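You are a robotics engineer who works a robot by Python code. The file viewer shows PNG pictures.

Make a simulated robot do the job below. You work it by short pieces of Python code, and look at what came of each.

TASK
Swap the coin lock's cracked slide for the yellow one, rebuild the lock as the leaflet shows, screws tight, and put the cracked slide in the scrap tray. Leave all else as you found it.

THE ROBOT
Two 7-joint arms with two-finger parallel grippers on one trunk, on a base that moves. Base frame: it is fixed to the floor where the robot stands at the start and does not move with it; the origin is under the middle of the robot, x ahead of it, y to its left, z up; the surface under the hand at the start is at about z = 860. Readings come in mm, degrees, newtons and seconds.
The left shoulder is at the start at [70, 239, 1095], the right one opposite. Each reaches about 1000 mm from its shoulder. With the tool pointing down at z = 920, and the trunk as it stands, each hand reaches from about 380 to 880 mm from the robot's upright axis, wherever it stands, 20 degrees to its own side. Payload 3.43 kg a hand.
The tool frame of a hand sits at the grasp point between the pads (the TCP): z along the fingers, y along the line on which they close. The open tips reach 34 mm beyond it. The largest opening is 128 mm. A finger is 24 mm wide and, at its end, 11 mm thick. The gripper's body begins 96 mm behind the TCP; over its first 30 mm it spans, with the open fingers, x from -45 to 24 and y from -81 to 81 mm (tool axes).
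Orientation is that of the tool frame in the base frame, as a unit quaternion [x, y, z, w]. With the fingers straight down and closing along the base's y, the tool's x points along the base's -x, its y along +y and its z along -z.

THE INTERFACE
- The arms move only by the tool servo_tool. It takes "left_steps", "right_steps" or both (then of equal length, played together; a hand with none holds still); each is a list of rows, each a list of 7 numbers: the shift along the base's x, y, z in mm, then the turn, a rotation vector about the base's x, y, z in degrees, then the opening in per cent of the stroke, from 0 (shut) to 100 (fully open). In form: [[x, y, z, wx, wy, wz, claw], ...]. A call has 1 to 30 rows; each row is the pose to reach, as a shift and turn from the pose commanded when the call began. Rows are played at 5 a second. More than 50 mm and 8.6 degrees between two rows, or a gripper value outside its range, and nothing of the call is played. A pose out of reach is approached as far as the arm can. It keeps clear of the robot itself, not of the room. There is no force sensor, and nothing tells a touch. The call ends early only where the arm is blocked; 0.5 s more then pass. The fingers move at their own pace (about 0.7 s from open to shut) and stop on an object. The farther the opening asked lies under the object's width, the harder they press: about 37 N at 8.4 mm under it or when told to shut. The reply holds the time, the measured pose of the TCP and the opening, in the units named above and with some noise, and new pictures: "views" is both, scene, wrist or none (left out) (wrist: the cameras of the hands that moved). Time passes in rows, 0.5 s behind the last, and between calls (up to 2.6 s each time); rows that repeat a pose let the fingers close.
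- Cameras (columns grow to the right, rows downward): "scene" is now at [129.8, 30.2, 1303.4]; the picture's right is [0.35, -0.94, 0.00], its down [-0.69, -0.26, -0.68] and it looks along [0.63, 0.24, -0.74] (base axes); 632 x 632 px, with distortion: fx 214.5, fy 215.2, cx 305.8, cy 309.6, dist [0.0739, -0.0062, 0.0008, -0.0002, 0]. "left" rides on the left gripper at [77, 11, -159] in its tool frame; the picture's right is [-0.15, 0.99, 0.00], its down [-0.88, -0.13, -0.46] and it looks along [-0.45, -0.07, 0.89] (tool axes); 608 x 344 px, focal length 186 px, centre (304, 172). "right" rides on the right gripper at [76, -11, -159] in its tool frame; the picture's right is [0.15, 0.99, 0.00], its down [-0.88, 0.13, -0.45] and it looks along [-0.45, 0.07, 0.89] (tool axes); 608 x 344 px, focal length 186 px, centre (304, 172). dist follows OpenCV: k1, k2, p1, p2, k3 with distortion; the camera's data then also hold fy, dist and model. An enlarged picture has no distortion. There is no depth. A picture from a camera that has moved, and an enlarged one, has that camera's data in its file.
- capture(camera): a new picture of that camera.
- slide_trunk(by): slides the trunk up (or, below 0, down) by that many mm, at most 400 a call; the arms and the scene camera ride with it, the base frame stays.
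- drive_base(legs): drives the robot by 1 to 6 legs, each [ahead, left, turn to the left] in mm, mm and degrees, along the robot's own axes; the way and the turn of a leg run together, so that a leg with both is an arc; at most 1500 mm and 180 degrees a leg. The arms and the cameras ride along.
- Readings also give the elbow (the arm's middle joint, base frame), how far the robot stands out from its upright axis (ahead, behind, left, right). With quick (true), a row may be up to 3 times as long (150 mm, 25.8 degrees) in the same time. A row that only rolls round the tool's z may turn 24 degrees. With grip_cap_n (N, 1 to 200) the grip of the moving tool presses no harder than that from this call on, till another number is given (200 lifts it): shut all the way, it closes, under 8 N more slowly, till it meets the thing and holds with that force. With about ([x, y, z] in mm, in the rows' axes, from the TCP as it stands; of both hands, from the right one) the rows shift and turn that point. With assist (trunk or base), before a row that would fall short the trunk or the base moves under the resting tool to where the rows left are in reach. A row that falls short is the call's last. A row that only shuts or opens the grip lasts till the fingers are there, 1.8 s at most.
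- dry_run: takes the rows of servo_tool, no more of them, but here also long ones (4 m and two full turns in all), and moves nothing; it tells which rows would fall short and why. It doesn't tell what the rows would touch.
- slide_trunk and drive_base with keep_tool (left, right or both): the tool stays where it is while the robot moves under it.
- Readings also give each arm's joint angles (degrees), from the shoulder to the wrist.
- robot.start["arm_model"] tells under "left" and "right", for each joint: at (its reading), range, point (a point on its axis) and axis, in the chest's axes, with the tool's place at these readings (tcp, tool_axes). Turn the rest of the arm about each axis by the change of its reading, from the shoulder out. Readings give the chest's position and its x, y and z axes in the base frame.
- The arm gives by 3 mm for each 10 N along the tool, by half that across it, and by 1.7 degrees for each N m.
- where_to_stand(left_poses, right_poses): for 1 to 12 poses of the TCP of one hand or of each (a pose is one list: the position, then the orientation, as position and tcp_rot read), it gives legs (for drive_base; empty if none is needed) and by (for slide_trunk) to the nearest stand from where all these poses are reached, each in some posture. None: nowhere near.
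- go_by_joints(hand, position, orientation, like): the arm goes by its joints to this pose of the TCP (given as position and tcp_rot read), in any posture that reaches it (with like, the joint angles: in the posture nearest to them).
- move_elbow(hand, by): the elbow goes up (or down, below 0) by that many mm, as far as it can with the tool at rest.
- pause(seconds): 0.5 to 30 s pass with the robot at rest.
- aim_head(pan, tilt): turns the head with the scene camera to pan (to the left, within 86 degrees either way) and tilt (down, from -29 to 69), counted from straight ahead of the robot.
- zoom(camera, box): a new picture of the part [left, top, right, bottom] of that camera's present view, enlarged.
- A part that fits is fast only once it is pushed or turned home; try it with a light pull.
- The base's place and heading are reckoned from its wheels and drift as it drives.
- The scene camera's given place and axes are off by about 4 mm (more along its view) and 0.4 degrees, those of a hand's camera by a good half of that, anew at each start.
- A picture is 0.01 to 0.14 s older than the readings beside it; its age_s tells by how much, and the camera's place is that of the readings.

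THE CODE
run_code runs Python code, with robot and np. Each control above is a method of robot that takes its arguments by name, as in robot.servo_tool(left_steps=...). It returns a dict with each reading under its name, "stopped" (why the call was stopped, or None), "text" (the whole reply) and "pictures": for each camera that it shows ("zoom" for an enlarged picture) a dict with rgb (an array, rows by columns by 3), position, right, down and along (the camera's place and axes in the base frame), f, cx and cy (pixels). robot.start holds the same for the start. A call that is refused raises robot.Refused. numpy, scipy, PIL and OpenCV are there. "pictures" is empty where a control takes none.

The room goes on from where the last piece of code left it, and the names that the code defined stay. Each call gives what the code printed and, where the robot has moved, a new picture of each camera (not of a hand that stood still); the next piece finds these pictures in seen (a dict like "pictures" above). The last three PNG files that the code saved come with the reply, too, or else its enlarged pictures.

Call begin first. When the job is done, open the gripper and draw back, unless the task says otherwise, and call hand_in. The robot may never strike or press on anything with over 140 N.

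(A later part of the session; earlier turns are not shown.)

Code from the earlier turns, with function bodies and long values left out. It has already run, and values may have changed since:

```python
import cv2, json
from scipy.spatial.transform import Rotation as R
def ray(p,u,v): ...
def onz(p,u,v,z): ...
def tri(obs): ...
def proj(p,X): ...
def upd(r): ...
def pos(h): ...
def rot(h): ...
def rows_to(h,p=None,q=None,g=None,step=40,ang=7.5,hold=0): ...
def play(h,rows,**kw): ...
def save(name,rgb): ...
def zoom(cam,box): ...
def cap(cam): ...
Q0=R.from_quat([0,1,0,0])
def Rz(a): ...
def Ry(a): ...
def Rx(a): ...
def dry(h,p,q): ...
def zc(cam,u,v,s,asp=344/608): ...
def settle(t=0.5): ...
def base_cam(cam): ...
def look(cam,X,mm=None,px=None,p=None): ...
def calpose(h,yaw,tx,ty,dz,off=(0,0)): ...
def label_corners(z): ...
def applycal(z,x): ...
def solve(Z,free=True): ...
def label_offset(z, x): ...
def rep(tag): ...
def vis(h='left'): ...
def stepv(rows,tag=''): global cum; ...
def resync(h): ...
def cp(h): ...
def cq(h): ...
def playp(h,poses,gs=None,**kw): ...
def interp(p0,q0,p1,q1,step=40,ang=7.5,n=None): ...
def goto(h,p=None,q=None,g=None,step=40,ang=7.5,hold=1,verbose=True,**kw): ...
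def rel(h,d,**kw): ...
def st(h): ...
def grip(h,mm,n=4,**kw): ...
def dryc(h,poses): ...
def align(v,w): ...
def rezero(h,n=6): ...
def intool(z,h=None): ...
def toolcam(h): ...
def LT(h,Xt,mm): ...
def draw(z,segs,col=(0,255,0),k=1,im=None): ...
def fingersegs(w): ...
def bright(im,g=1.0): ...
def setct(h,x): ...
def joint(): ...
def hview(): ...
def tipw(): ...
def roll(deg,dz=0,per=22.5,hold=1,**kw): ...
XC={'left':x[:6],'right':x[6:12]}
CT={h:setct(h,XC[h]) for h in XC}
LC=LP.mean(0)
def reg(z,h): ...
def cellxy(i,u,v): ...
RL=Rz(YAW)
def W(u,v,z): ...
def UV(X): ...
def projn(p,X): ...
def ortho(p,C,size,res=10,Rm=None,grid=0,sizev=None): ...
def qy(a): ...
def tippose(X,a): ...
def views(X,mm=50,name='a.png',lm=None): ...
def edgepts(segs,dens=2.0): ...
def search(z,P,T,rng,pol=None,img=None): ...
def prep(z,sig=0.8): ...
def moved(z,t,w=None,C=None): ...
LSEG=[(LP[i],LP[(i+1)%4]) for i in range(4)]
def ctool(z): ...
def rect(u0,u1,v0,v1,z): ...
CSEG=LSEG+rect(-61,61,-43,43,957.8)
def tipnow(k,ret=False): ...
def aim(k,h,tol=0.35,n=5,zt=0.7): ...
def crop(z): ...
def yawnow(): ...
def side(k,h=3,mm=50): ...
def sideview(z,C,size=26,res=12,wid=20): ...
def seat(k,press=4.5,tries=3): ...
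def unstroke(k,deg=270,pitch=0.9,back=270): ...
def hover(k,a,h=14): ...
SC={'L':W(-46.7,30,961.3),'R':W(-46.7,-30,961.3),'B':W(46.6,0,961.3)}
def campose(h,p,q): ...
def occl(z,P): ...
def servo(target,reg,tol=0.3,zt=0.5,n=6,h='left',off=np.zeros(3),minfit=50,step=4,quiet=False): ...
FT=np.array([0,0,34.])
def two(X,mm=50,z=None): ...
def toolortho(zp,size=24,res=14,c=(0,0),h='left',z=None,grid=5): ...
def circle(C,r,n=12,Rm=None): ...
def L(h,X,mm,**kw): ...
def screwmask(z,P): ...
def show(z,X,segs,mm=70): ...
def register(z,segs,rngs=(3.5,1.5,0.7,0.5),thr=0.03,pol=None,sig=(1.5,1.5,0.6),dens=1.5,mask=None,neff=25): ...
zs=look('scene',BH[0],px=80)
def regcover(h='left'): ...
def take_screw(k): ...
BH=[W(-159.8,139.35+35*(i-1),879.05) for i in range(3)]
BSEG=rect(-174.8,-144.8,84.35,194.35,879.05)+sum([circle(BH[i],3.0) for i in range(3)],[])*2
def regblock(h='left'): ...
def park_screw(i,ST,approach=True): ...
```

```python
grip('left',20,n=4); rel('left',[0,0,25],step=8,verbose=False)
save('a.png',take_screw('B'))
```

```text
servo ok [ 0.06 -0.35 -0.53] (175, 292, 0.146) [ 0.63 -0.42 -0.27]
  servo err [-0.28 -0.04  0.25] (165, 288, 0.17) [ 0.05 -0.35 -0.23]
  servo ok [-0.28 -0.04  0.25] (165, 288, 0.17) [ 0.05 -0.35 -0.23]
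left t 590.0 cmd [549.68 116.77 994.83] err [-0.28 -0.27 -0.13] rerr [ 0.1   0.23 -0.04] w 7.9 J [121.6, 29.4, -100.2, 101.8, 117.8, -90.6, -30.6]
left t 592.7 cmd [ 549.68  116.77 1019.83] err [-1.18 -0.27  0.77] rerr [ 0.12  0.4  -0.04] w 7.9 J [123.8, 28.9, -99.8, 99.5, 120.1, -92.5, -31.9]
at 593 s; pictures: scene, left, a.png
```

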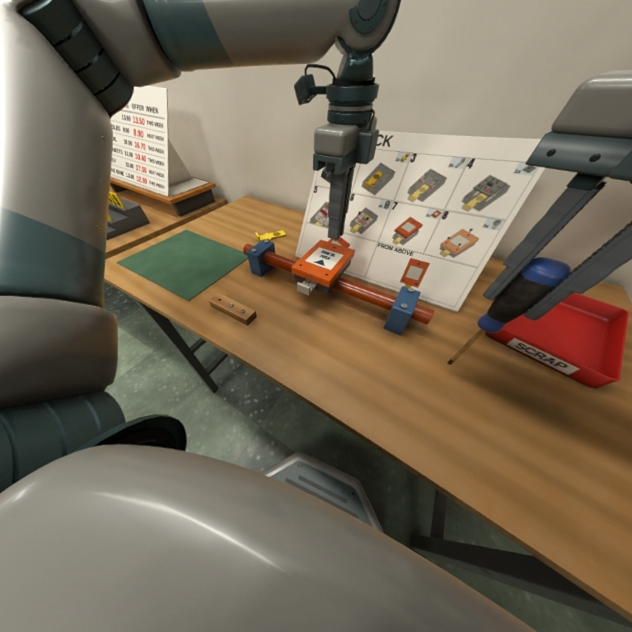

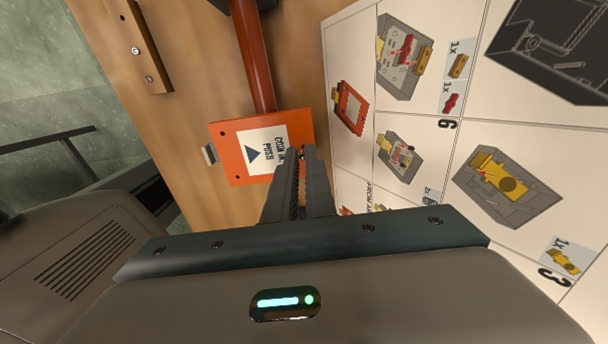

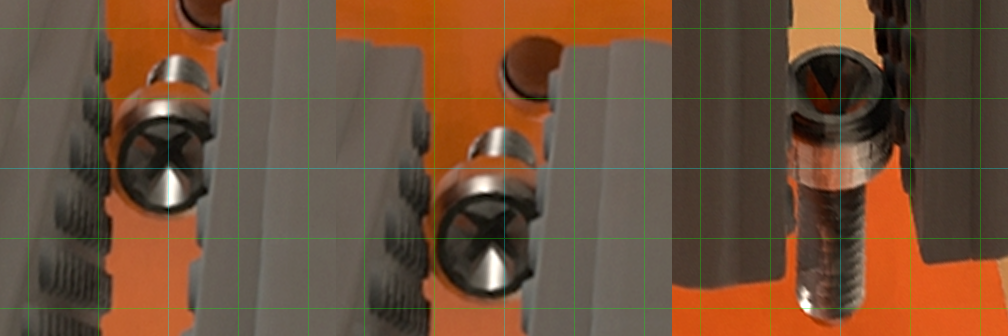

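```python
save('a.png',park_screw(2,np.array([0.5,0,43.])))
```

```text
servo ok [-0.24  0.35  0.76] (59, 78, 0.043) [ 0.24 -0.17  0.01]
  servo ok [-0.21 -0.13 -0.27] (54, 64, 0.026) [ 1.05 -0.27 -0.01]
[-0.43  0.19 -2.83]
[-0.22 -0.25 -7.83]
at 604 s; pictures: scene, left, a.png
```

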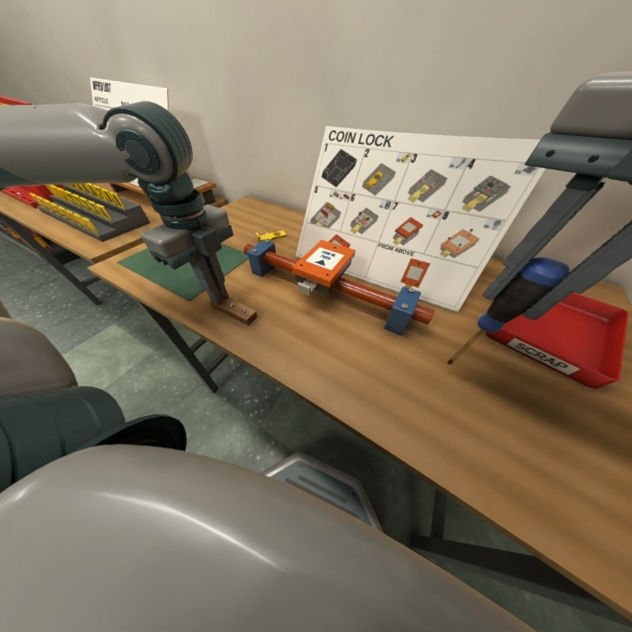

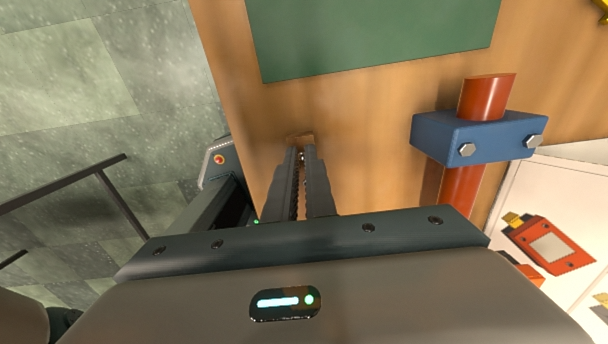

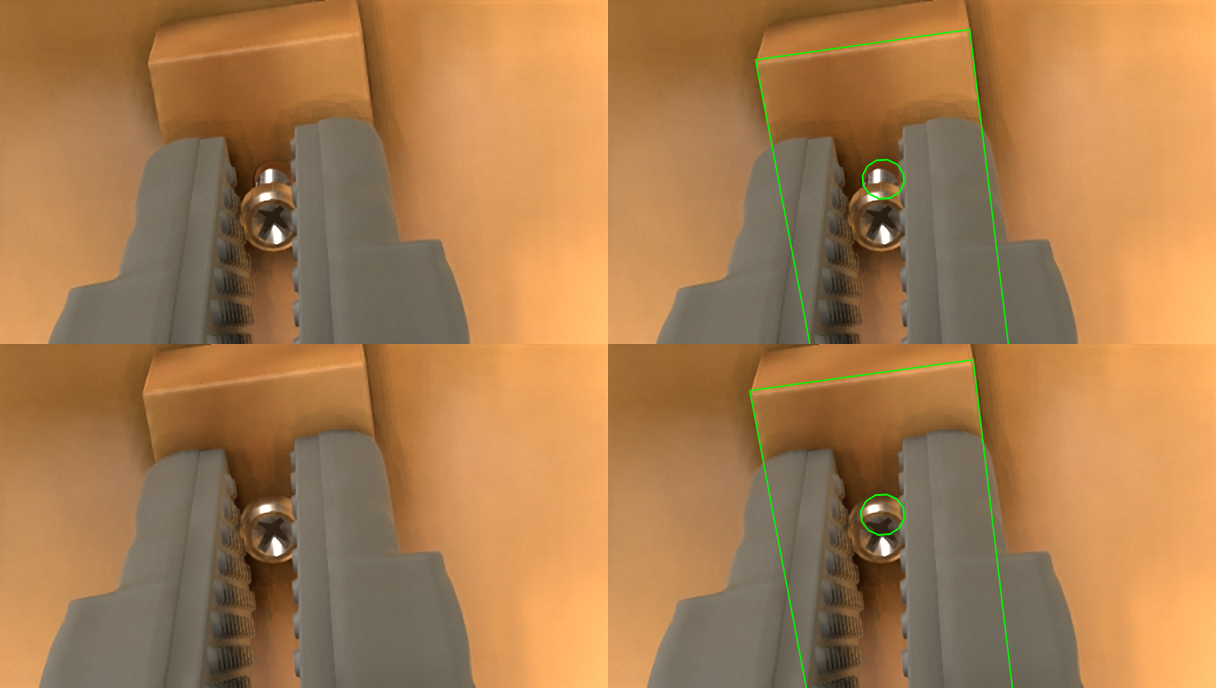

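```python
grip('left',20,n=4); rel('left',[0,0,25],step=8,verbose=False)
goto('left',[cp('left')[0],cp('left')[1],1045],g=104/1.28,verbose=False)
goto('left',W(0,60,1040),qy(0))
def regcover(h='left'): return register(L(h,LC,230),CSEG,sig=(1.5,1.5,0.25))
KB=[]
z=regcover(); print(z['fit'],z['t']); KB.append([moved(L('left',W(0,165,925),130),z['t']),moved(L('left',W(0,-165,925),130),z['t'])])
goto('left',W(0,0,1015),qy(0))
z=regcover(); print(z['fit'],z['t']); KB.append([moved(L('left',W(0,165,925),130),z['t']),moved(L('left',W(0,-165,925),130),z['t'])])
z=register(L('right',LC,230),CSEG,sig=(1.5,1.5,0.4)); print(z['fit'],z['t']); KB.append([moved(L('right',W(0,165,925),130),z['t']),moved(L('right',W(0,-165,925),130),z['t'])])
save('a.png',np.vstack([np.hstack([k[0]['rgb'],k[1]['rgb']]) for k in KB]))
```

```text
left t 610.7 cmd [ 515.46  183.27 1040.  ] err [-0.16  0.03  0.2 ] rerr [-0.08  0.35  0.12] w 104.1 J [137.2, 35.9, -113.7, 106.2, 127.4, -87.2, 50.8]
(124, 362, 0.244) [ 0.28 -0.68 -0.67]
left t 612.0 cmd [ 504.35  124.31 1015.  ] err [-1.85 -0.11  0.8 ] rerr [-0.08  0.35  0.12] w 104.1 J [135.4, 29.6, -112.9, 108.7, 127.7, -81.4, 57.5]
(223, 436, 0.175) [ 0.44 -0.28 -0.77]
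(183, 436, 0.18) [ 0.17  0.66 -1.1 ]
at 612 s; pictures: scene, left, a.png
```

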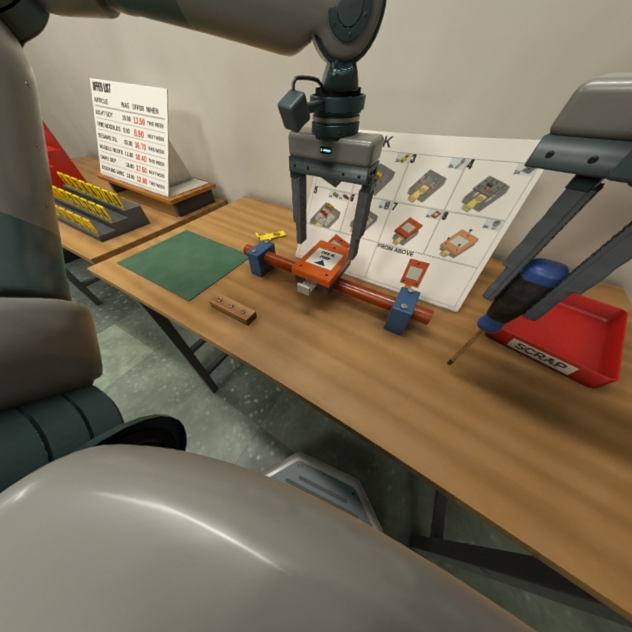

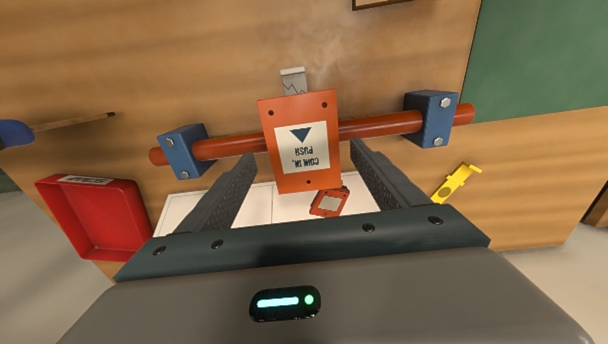

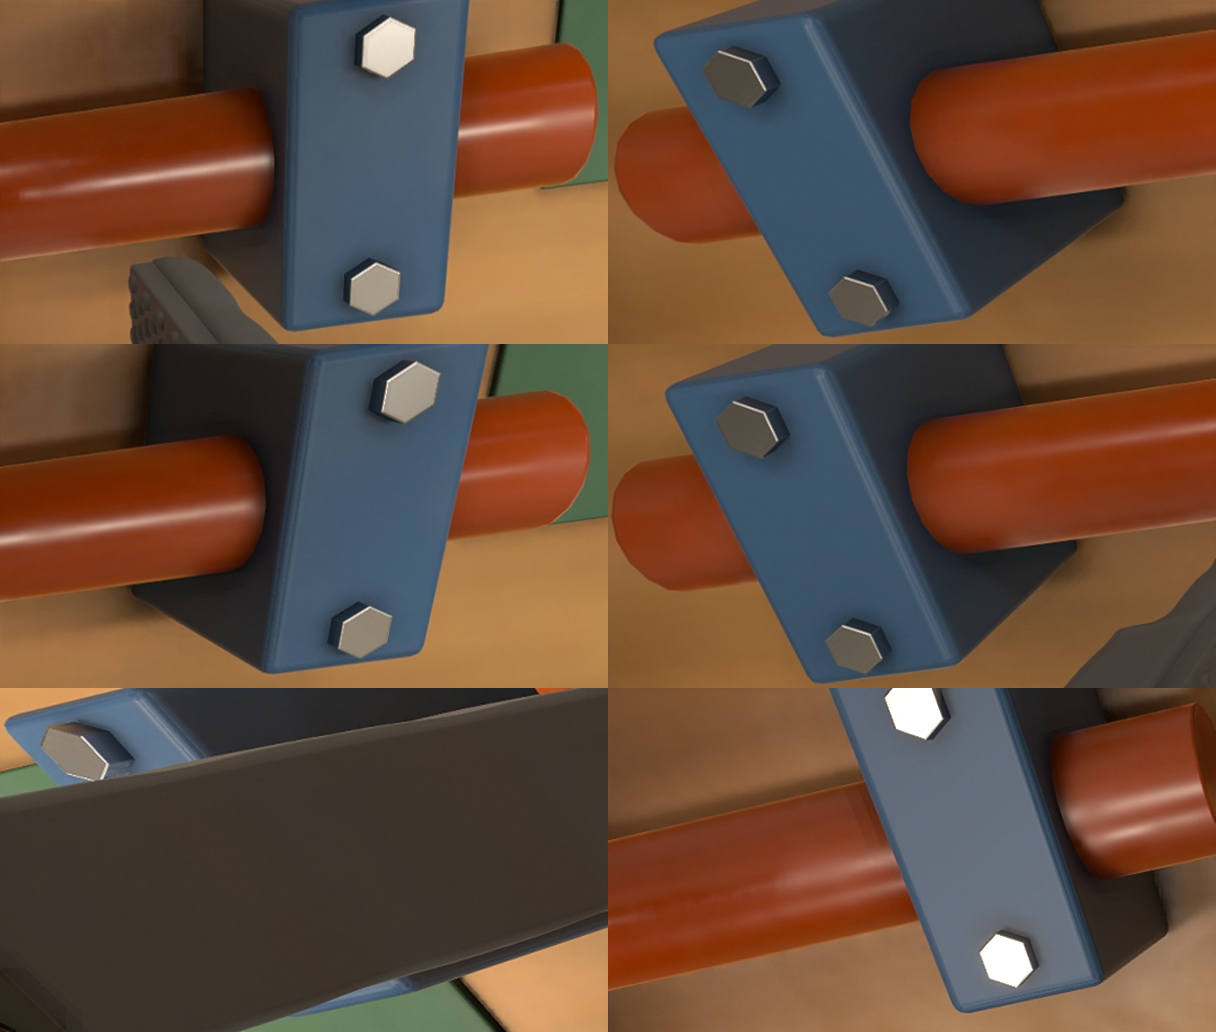

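```python
b=[tri([(KB[0][0],388,49),(KB[1][0],411,392-344),(KB[2][0],74,754-688)]),
tri([(KB[0][0],375,288),(KB[1][0],366,631-344)]),
tri([(KB[0][1],735-608,79),(KB[1][1],748-608,430-344),(KB[2][1],914-608,712-688)]),
tri([(KB[0][1],859-608,300),(KB[1][1],853-608,648-344),(KB[2][1],1007-608,960-688)])]
for X,e in b: print(UV(X),e)
z=regcover(); I,r=z['resid']
print(z['t'],[ (k,round(float(np.median(r[I==k])),2)) for k in range(8) if (I==k).sum()>3])
save('a.png',draw(z,CSEG,k=2)); save('b.png',np.hstack([ortho(KB[1][0],W(0,160,930),80,7,grid=10),ortho(KB[2][1],W(0,-160,930),80,7,grid=10)]))
```

```text
[ -5.48 192.04 915.31] [16.43, 16.04, 32.09]
[ 24.97 180.13 930.93] [0.18, 0.18]
[  -7.83 -182.33  928.58] [16.54, 16.11, 32.64]
[   4.91 -173.06  945.21] [15.89, 14.49, 30.31]
[ 0.44 -0.27 -0.77] [(0, -0.22), (1, -0.21), (2, -0.07), (3, -0.05), (4, -0.22), (5, -0.03), (6, -0.21), (7, -0.15)]
at 612 s; pictures: a.png, b.png
```

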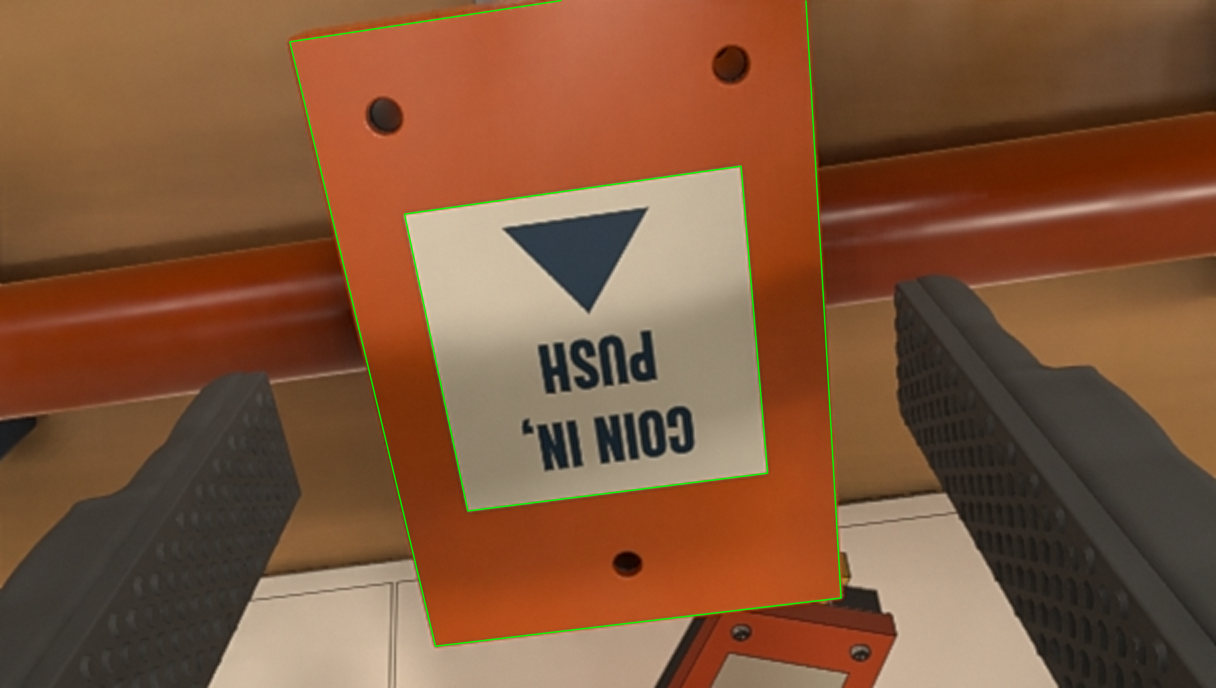

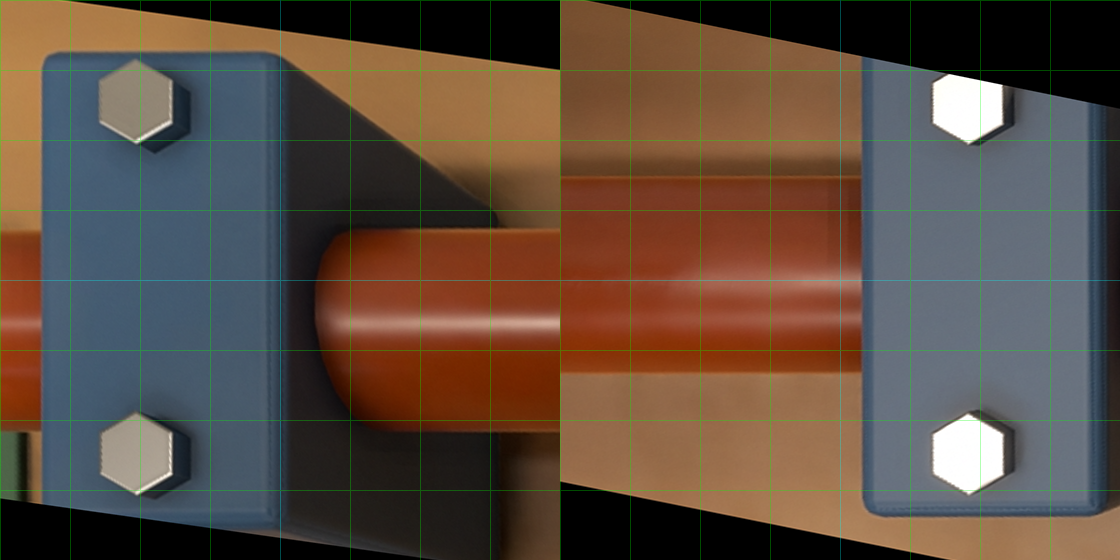

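```python
def prep(z,sig=0.7):
    f=cv2.GaussianBlur(z['rgb'].astype(np.float32),(0,0),sig); m=cv2.GaussianBlur(f.mean(2),(0,0),25)+12
    z['_f']=f/m[...,None]; return z
def register(zs,segs,rngs=(3.0,1.5,0.7,0.5),thr=0.03,pol=None,sig=(1.5,1.5,0.6),dens=1.5,mask=None,neff=25):
    zs=zs if isinstance(zs,list) else [zs]
    P0,T0,I0=edgepts(segs,dens); D=[]
    for z in zs:
        prep(z); uv=projn(z,P0); H,Wd=z['rgb'].shape[:2]
        keep=(uv[:,0]>0)&(uv[:,0]<Wd)&(uv[:,1]>0)&(uv[:,1]<H)
        if z.get('cam') in CT: keep&=~occl(z,P0)
        if mask is not None: keep&=~mask(z,P0)
        if keep.sum()>2: D.append((z,P0[keep],T0[keep],I0[keep],z['f']/((P0[keep].mean(0)-z['position'])@z['along'])))
    t=np.zeros(3)
    if not D: o=moved(zs[0],t); o['t']=t; o['fit']=(0,0,9); return o
    for rg in rngs:
        M=[]
        for z,P,T,I,sc in D:
            m,n,g=search(moved(z,t),P,T,max(2,rg*sc),None if pol is None else np.array(pol)[I]); ok=g>thr; M.append((z,P[ok],m[ok],n[ok],sc,I[ok]))
        f=lambda t:np.concatenate([((projn(moved(z,t),P)-m)*n).sum(1)/sc for z,P,m,n,sc,I in M])
        k=min(1,neff/max(1,len(f(t))))
        for it in range(6):
            r=f(t); J=np.stack([(f(t+0.01*e)-r)/0.01 for e in np.eye(3)],1)
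            w=k/0.15**2/(1+(r/(0.35*rg))**2)
            Pm=np.diag(1/np.array(sig)**2)
            t=t-np.linalg.solve(J.T@(J*w[:,None])+Pm,J.T@(w*r)+Pm@t)
    r=np.abs(f(t))
    o=moved(zs[0],t); o['t']=t; o['fit']=(int((r<0.2).sum()),sum(len(d[1]) for d in D),round(float(np.median(r)),3) if len(r) else 9); o['resid']=(np.concatenate([m[5] for m in M]),f(t)); return o
for sg in (0.25,3):
    z=register(L('left',LC,230),CSEG,sig=(1.5,1.5,sg)); I,r=z['resid']
    print(z['t'],z['fit'],[ (k,round(float(np.median(r[I==k])),2)) for k in range(8) if (I==k).sum()>3])
b=[tri([(KB[0][0],388,49),(KB[1][0],411,392-344),(KB[2][0],74,754-688)][:2]),
tri([(KB[0][0],375,288),(KB[1][0],366,631-344),(KB[2][0],74,754-688)]),
tri([(KB[0][1],735-608,79),(KB[1][1],748-608,430-344),(KB[2][1],1007-608,960-688)]),
tri([(KB[0][1],859-608,300),(KB[1][1],853-608,648-344),(KB[2][1],914-608,712-688)])]
for X,e in b: print(UV(X),e)
```

```text
[ 0.35 -0.16 -0.62] (218, 409, 0.16) [(0, 0.0), (1, 0.01), (2, -0.0), (3, -0.03), (4, -0.25), (5, -0.19), (6, -0.45), (7, -0.26)]
[ 0.61 -0.35 -1.49] (323, 409, 0.122) [(0, 0.03), (1, 0.13), (2, 0.2), (3, 0.11), (4, -0.18), (5, 0.02), (6, -0.16), (7, 0.02)]
[-24.85 180.01 930.83] [0.25, 0.25]
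[ 24.77 179.74 931.8 ] [0.07, 0.34, 0.28]
[ -24.84 -179.5   932.04] [0.3, 0.17, 0.36]
[  24.37 -179.14  932.56] [0.31, 0.32, 0.06]
at 612 s; pictures: 1619_zoom.png, 1621_zoom.png
```

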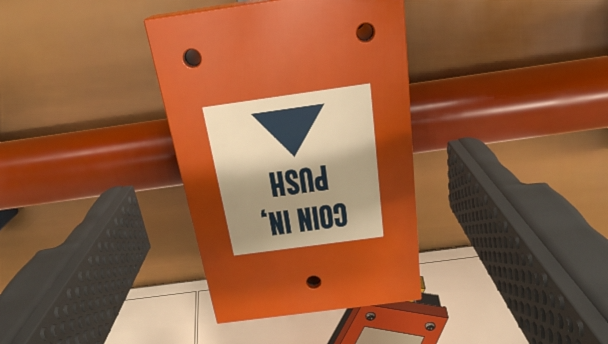

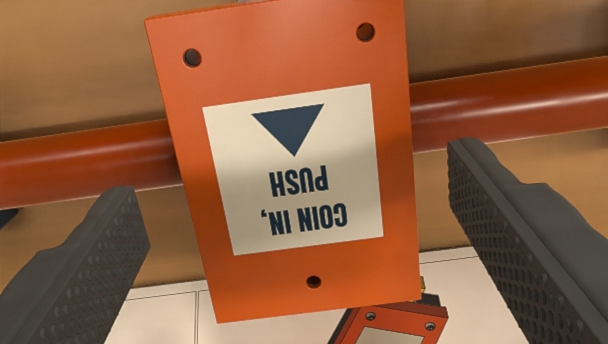

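```python
CSEG=LSEG+rect(-61.25,61.25,-43.3,43.3,957.8)
def hexseg(u,v,z,r=6.0):
    P=[W(u+r*np.cos(a),v+r*np.sin(a),z) for a in np.radians(np.arange(0,361,60))]; return [(P[i],P[i+1]) for i in range(6)]
BZ=931.2; BO=np.array([0,0.])
def boltsegs(): return sum([hexseg(u+BO[0],v+BO[1],BZ) for u in (-25,25) for v in (-180,180)],[])
def regbolts(h='left',**kw):
    zs=[L(h,W(0,s*180,BZ),135) for s in (1,-1)]
    return register(zs,boltsegs(),dens=0.8,rngs=(2.5,1.2,0.6,0.4),sig=(1.5,1.5,1.0),**kw)
def regcover(h='left'): return register(L(h,LC,230),CSEG,sig=(1.5,1.5,0.6))
for i in range(3):
    a_=regcover(); b_=regbolts(); print(a_['t'],a_['fit'],b_['t'],b_['fit'],RL.inv().apply(b_['t']-a_['t']))
    if i<2: rel('left',[0,0,-8],verbose=False)
save('a.png',draw(b_,boltsegs(),k=2))
```

```text
[ 0.33 -0.21 -0.6 ] (368, 407, 0.041) [ 0.43  0.12 -0.96] (109, 168, 0.157) [ 0.03  0.34 -0.35]
[ 0.82  0.07 -0.01] (369, 404, 0.04) [ 0.86  0.35 -0.29] (101, 168, 0.162) [-0.01  0.28 -0.28]
[ 1.12 -0.05 -0.05] (363, 402, 0.044) [ 1.23  0.15 -0.45] (128, 168, 0.105) [ 0.07  0.22 -0.4 ]
at 613 s; pictures: scene, left, a.png
```

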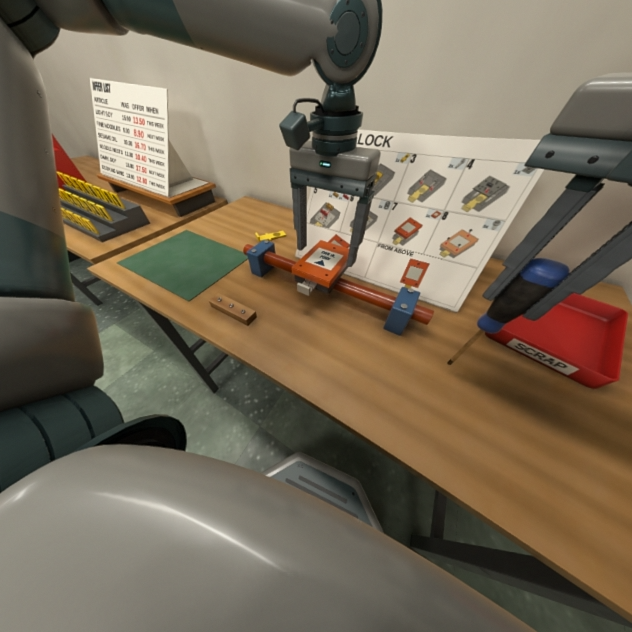

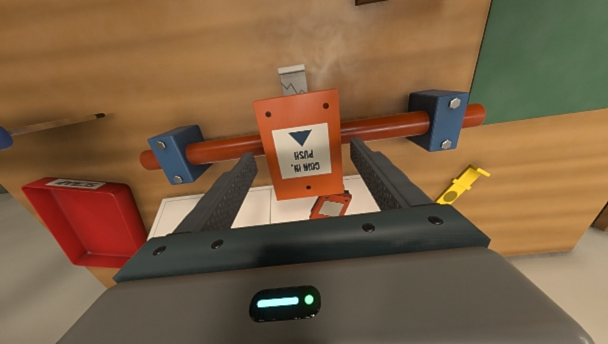

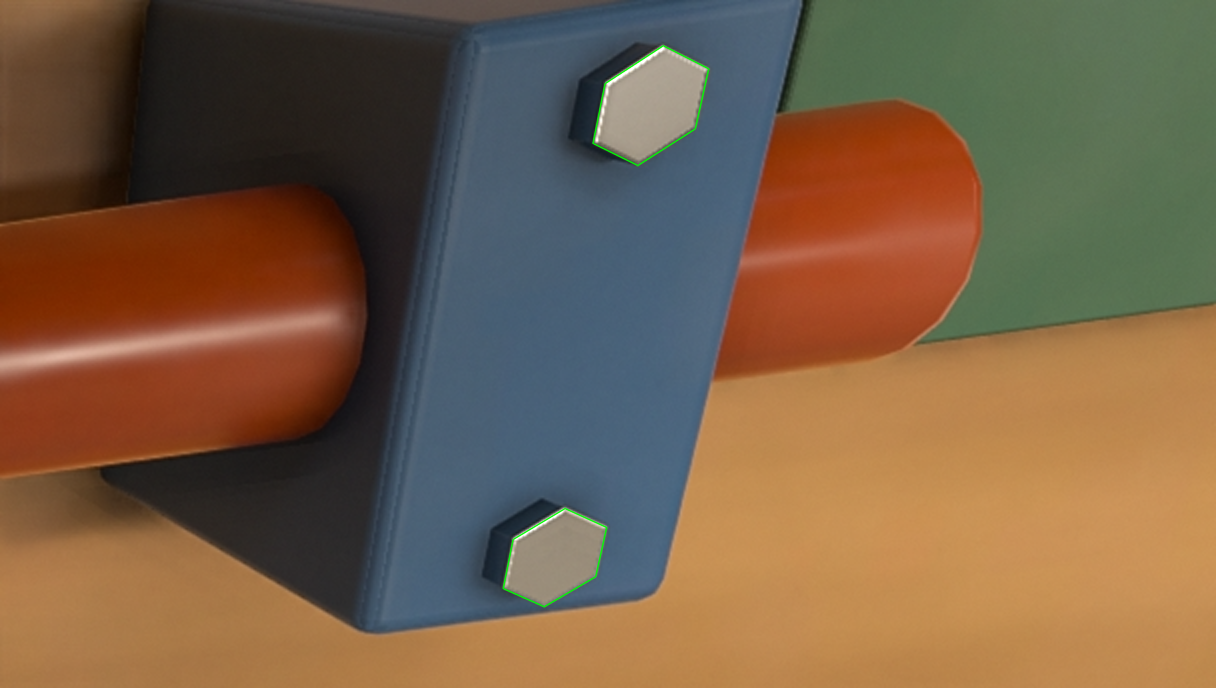

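```python
BZ=931.5; BO=np.array([0,-0.2])
rezero('left',4)
goto('left',q=qy(0),verbose=False)
z=servo(W(0,0,946.5),regcover,off=FT,tol=0.4,zt=0.8,quiet=True)
grip('left',0,n=6,grip_cap_n=20); st('left')
b_=regbolts(); a_=regcover(); print(a_['t'],b_['t'])
COVER_POSE=ctool(b_); print(UV(COVER_POSE[0]),(COVER_POSE[1]*qy(0).inv()).as_rotvec(degrees=True))
ims=[L('right',W(-10,-30,945),150)['rgb']]
rel('left',[0,0,6],step=1.5,verbose=False); ims.append(L('right',W(-10,-30,945),150)['rgb'])
rel('left',[0,0,10],step=2.5,verbose=False); ims.append(L('right',W(-10,-30,945),150)['rgb'])
rel('left',[0,0,20],step=5); ims.append(L('right',W(-10,-30,945),150)['rgb'])
save('a.png',np.vstack([np.hstack(ims[:2]),np.hstack(ims[2:])]))
save('b.png',look('scene',W(0,0,955),mm=200)['rgb'])
```

```text
rezero left [-1.05 -0.22  0.2  -0.08  0.35  0.12]
  servo ok [-0.25  0.13  0.54] (364, 402, 0.036) [ 0.79  0.51 -0.91]
left t 618.0 cmd [503.06 124.5  981.96] err [ 0.94 -1.3  -0.46] rerr [ 0.23 -0.02  0.23] w 86.8 J [133.6, 29.8, -114.7, 111.7, 124.7, -77.8, 59.3]
[-0.62  1.01 -0.4 ] [-0.4   0.41 -0.55]
[ -0.01  -0.51 980.63] [0.22 0.11 0.2 ]
left t 621.5 cmd [ 503.06  124.5  1017.96] err [ 0.64 -0.9  -1.76] rerr [ 0.23 -0.02  0.23] w 86.8 J [135.4, 29.7, -112.5, 108.4, 127.4, -82.0, 57.5]
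at 622 s; pictures: scene, left, a.png, b.png
```

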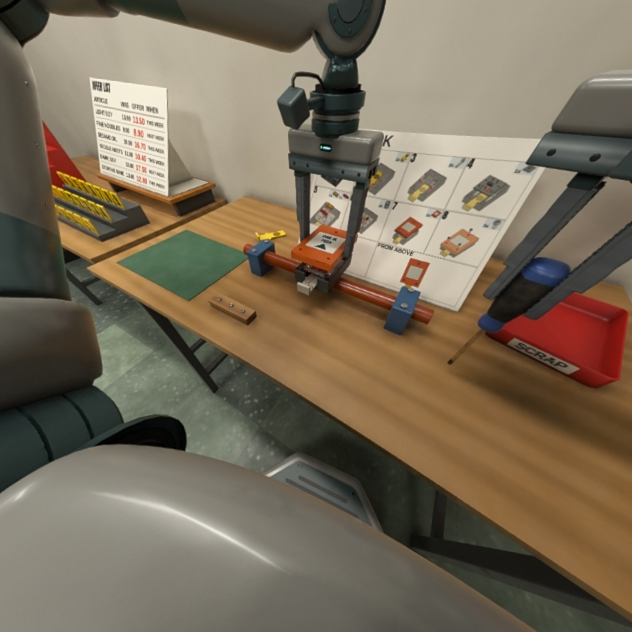

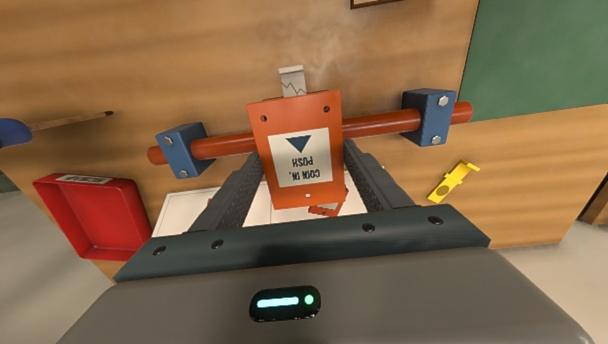

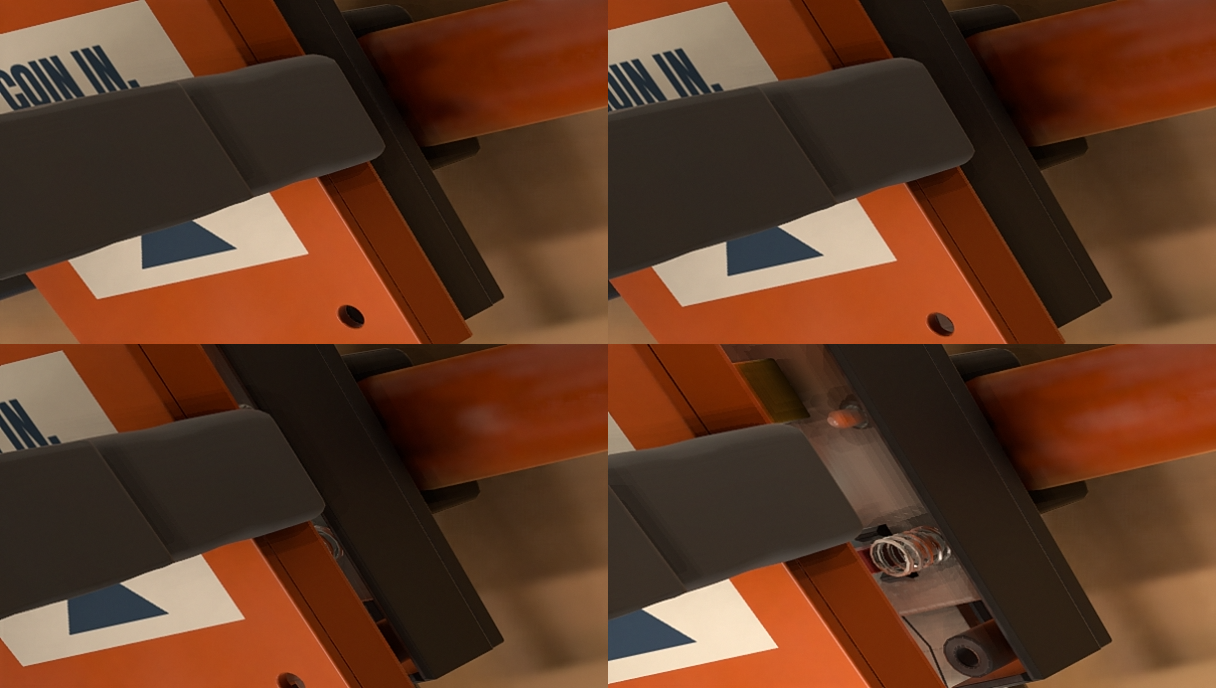

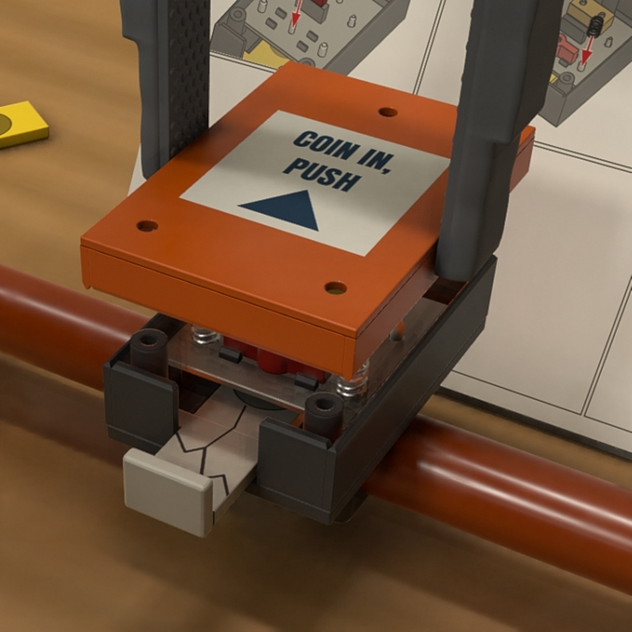

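```python
def vplane(z,C,size,res,facing,sizev=None,grid=5):
    """view on a vertical plane through C seen along horizontal direction 'facing' (lock frame)"""
    d=RL.apply(facing); up=np.array([0,0,1.]); lf=np.cross(up,d)
    return ortho(z,C,size,res,R.from_matrix(np.c_[up,lf,np.cross(up,lf)]),grid=grid,sizev=sizev)
zr=L('right',W(-35,-43,975),110); zr['rgb']=bright(zr['rgb'],0.8)
save('b.png',vplane(zr,W(-40,-43.3,985),40,10,[0,1,0],60))
rel('left',[0,0,30],verbose=False)
goto('left',W(-45,465,1040),qy(0),step=30)
goto('left',W(-45,465,915),step=25)
```

```text
left t 627.0 cmd [ 546.23  589.6  1040.  ] err [-0.73  1.6   0.  ] rerr [ 0.11 -0.01  0.23] w 86.8 J [138.3, 64.0, -120.3, 76.6, 105.8, -108.0, -0.8]
left t 628.6 cmd [546.23 589.6  915.  ] err [2.57 0.8  1.  ] rerr [ 0.11 -0.01  0.23] w 86.8 J [131.1, 70.0, -124.4, 86.6, 102.5, -95.4, 2.6]
at 629 s; pictures: scene, left, b.png
```

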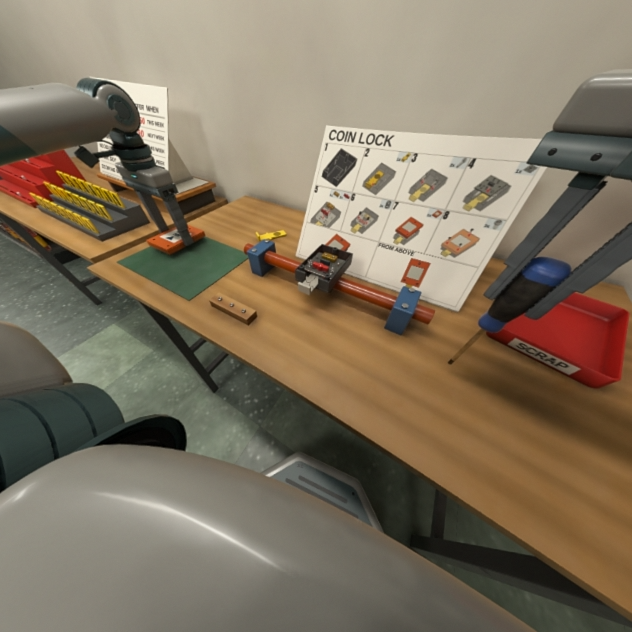

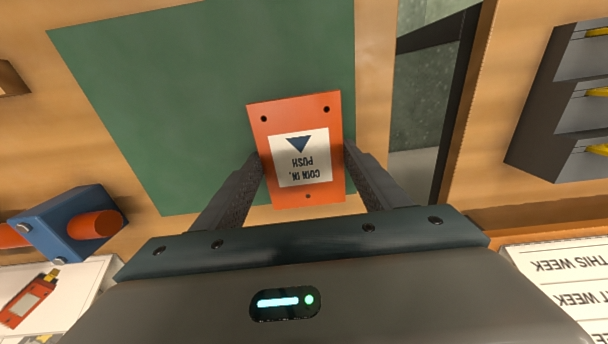

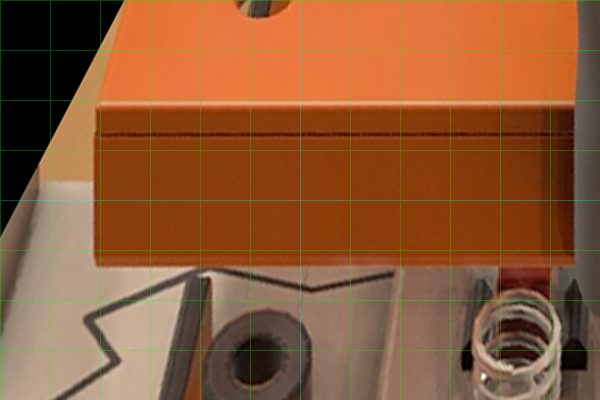

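```python
pl=applycal(seen['left'],XC['left'])
print([UV(onz(pl,*uv,861.7)) for uv in [(46,30),(161,216),(356,192),(354,5)]])
rel('left',RL.apply([-8,0,0]),verbose=False)
rel('left',[0,0,899.8-cp('left')[2]],step=3,hold=2)
COVER_MAT=(cp('left'),cq('left'))
grip('left',104,n=4); rel('left',[0,0,40],step=10,verbose=False)
goto('left',[cp('left')[0],cp('left')[1],1040],verbose=False)
goto('left',W(60,0,1030),qy(0),g=100)
HV_=[]
def survey(tag=''):
    z=regbolts(); print(tag,z['t'],z['fit']); 
    zz=moved(L('left',W(-5,0,940),260),z['t']); za=moved(L('left',W(-28,0,940),135),z['t']); zb=moved(L('left',W(25,0,940),135),z['t'])
    return zz,za,zb
HV_.append(survey())
save('a.png',np.vstack([cv2.resize(bright(h['rgb'],0.75),None,fx=2,fy=2,interpolation=cv2.INTER_CUBIC)[::-1,::-1] for h in HV_[0][:0:-1]]))
```

```text
[array([-189.46,  249.44,  861.7 ]), array([ 30.39, 248.12, 861.7 ]), array([ 28.77, 529.21, 861.7 ]), array([-168.44,  529.86,  861.7 ])]
left t 630.9 cmd [538.36 591.08 899.8 ] err [ 1.44 -0.18  2.4 ] rerr [ 0.34 -0.03  0.12] w 86.8 J [130.4, 71.7, -124.2, 88.7, 101.3, -94.8, 3.2]
left t 638.9 cmd [ 563.31  113.2  1030.  ] err [ 3.29  1.1  -1.5 ] rerr [-0.01 -0.11  0.12] w 127.9 J [131.6, 25.6, -112.0, 95.8, 126.3, -85.5, 50.8]
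 [ 0.26 -0.24  0.1 ] (131, 168, 0.107)
at 639 s; pictures: scene, left, a.png
```

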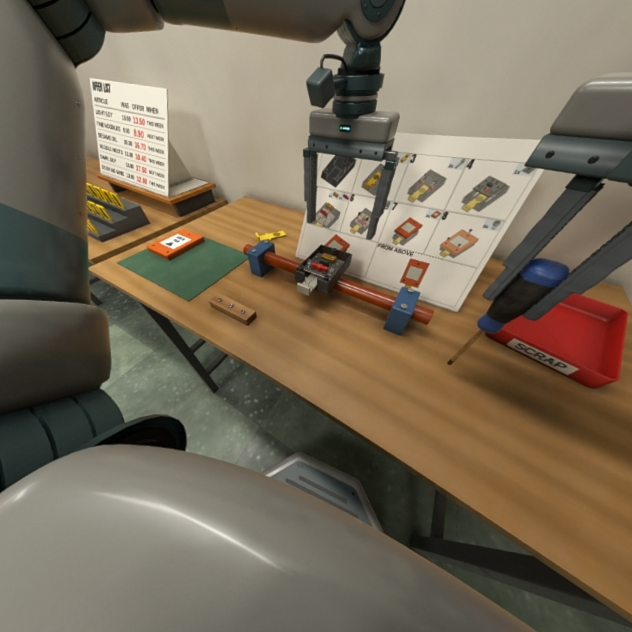

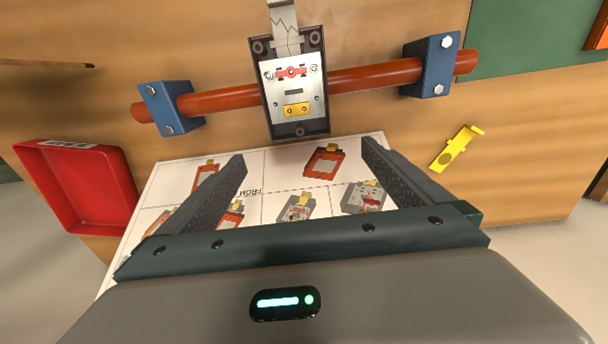

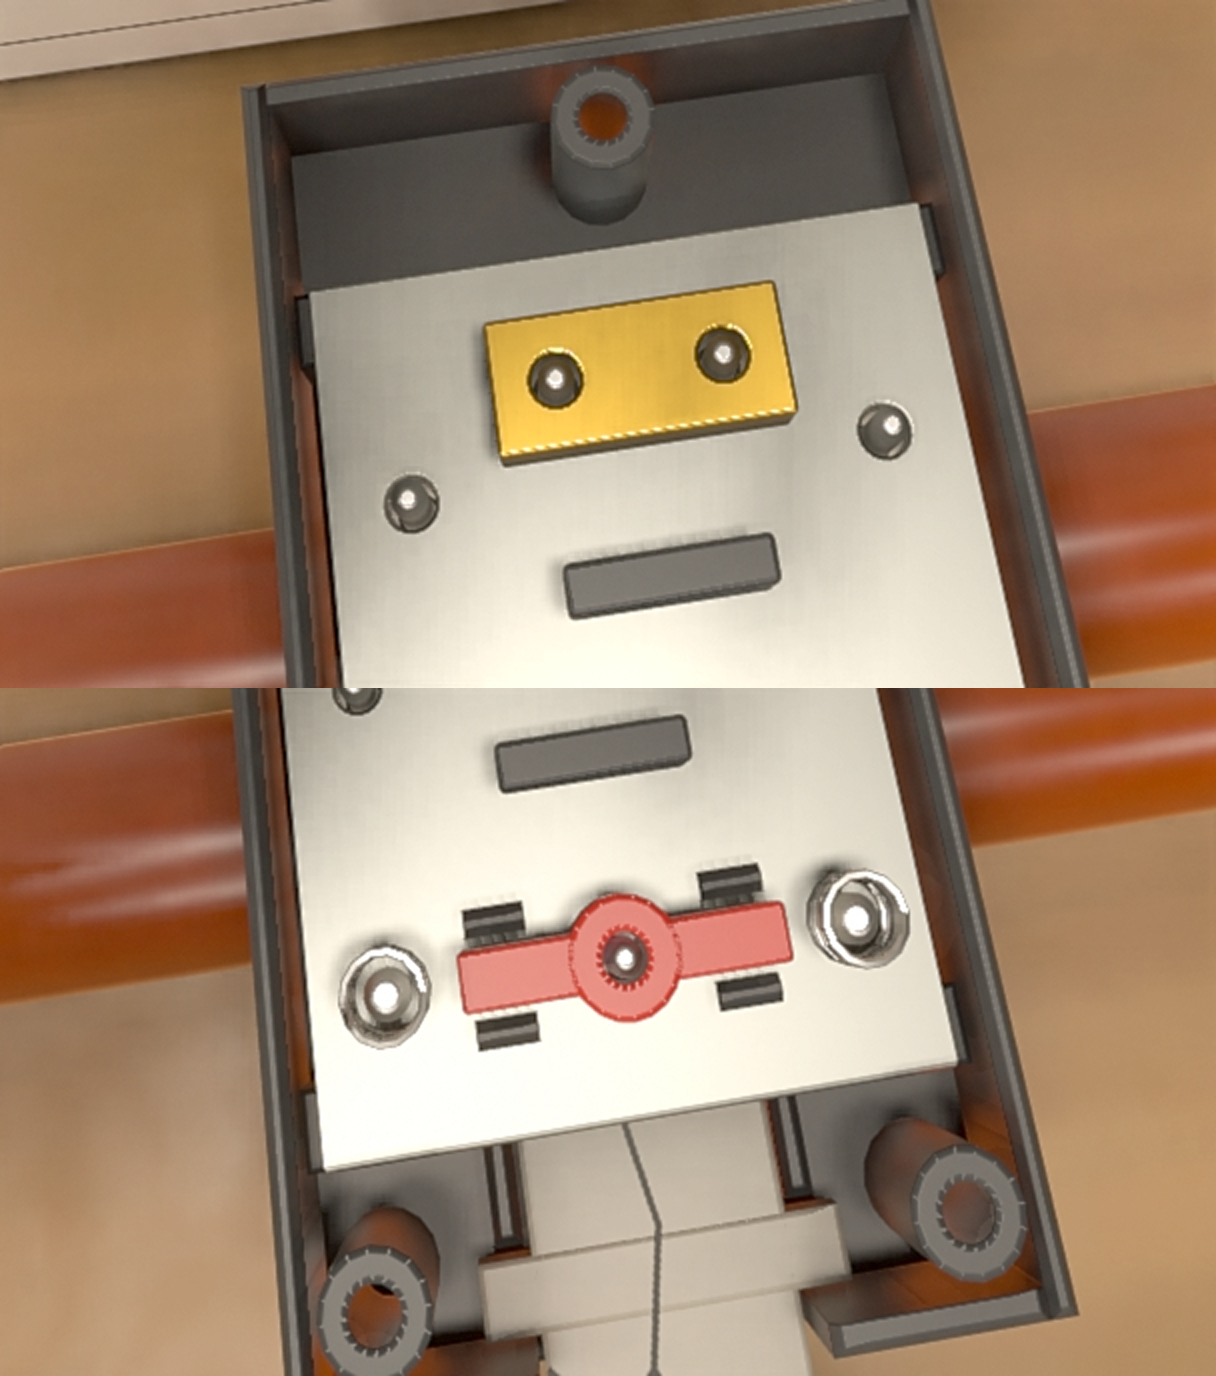

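```python
rezero('left',2)
goto('left',W(-20,0,1010),qy(0)); HV_.append(survey())
zr=register([L('right',W(0,s*180,BZ),135) for s in (1,-1)],boltsegs(),dens=0.8,sig=(1.5,1.5,0.6)); print(zr['t'],zr['fit'])
RV0=[moved(L('right',W(-28,0,940),110),zr['t']),moved(L('right',W(25,0,940),110),zr['t'])]
goto('left',W(-40,0,1010),RL*Ry(-28)*Q0); HV_.append(survey())
def big(z,k=2,g=0.75): return cv2.resize(bright(z['rgb'],g),None,fx=k,fy=k,interpolation=cv2.INTER_CUBIC)
save('a.png',np.vstack([big(h) for h in HV_[2][1:]]))
save('b.png',np.vstack([big(h) for h in RV0]))
save('c.png',np.vstack([big(h) for h in HV_[0][1:]]))
```

```text
rezero left [ 2.21  0.71 -0.5  -0.02 -0.17  0.12]
left t 640.0 cmd [ 484.69  128.01 1010.  ] err [ 0.51 -0.11 -1.1 ] rerr [ 0.08 -0.35  0.12] w 127.9 J [135.6, 31.3, -111.7, 112.9, 126.6, -80.8, 60.5]
 [ 0.75 -0.06 -0.2 ] (105, 144, 0.081)
[-0.42 -0.24 -0.6 ] (80, 168, 0.178)
left t 641.5 cmd [ 465.04  131.71 1010.  ] err [-0.14 -0.01  0.3 ] rerr [ 0.36  0.31 -0.13] w 127.9 J [145.4, 36.7, -113.8, 135.6, 101.4, -65.4, 82.5]
 [ 0.15 -0.5  -0.46] (156, 168, 0.072)
at 641 s; pictures: scene, left, a.png, b.png, c.png
```

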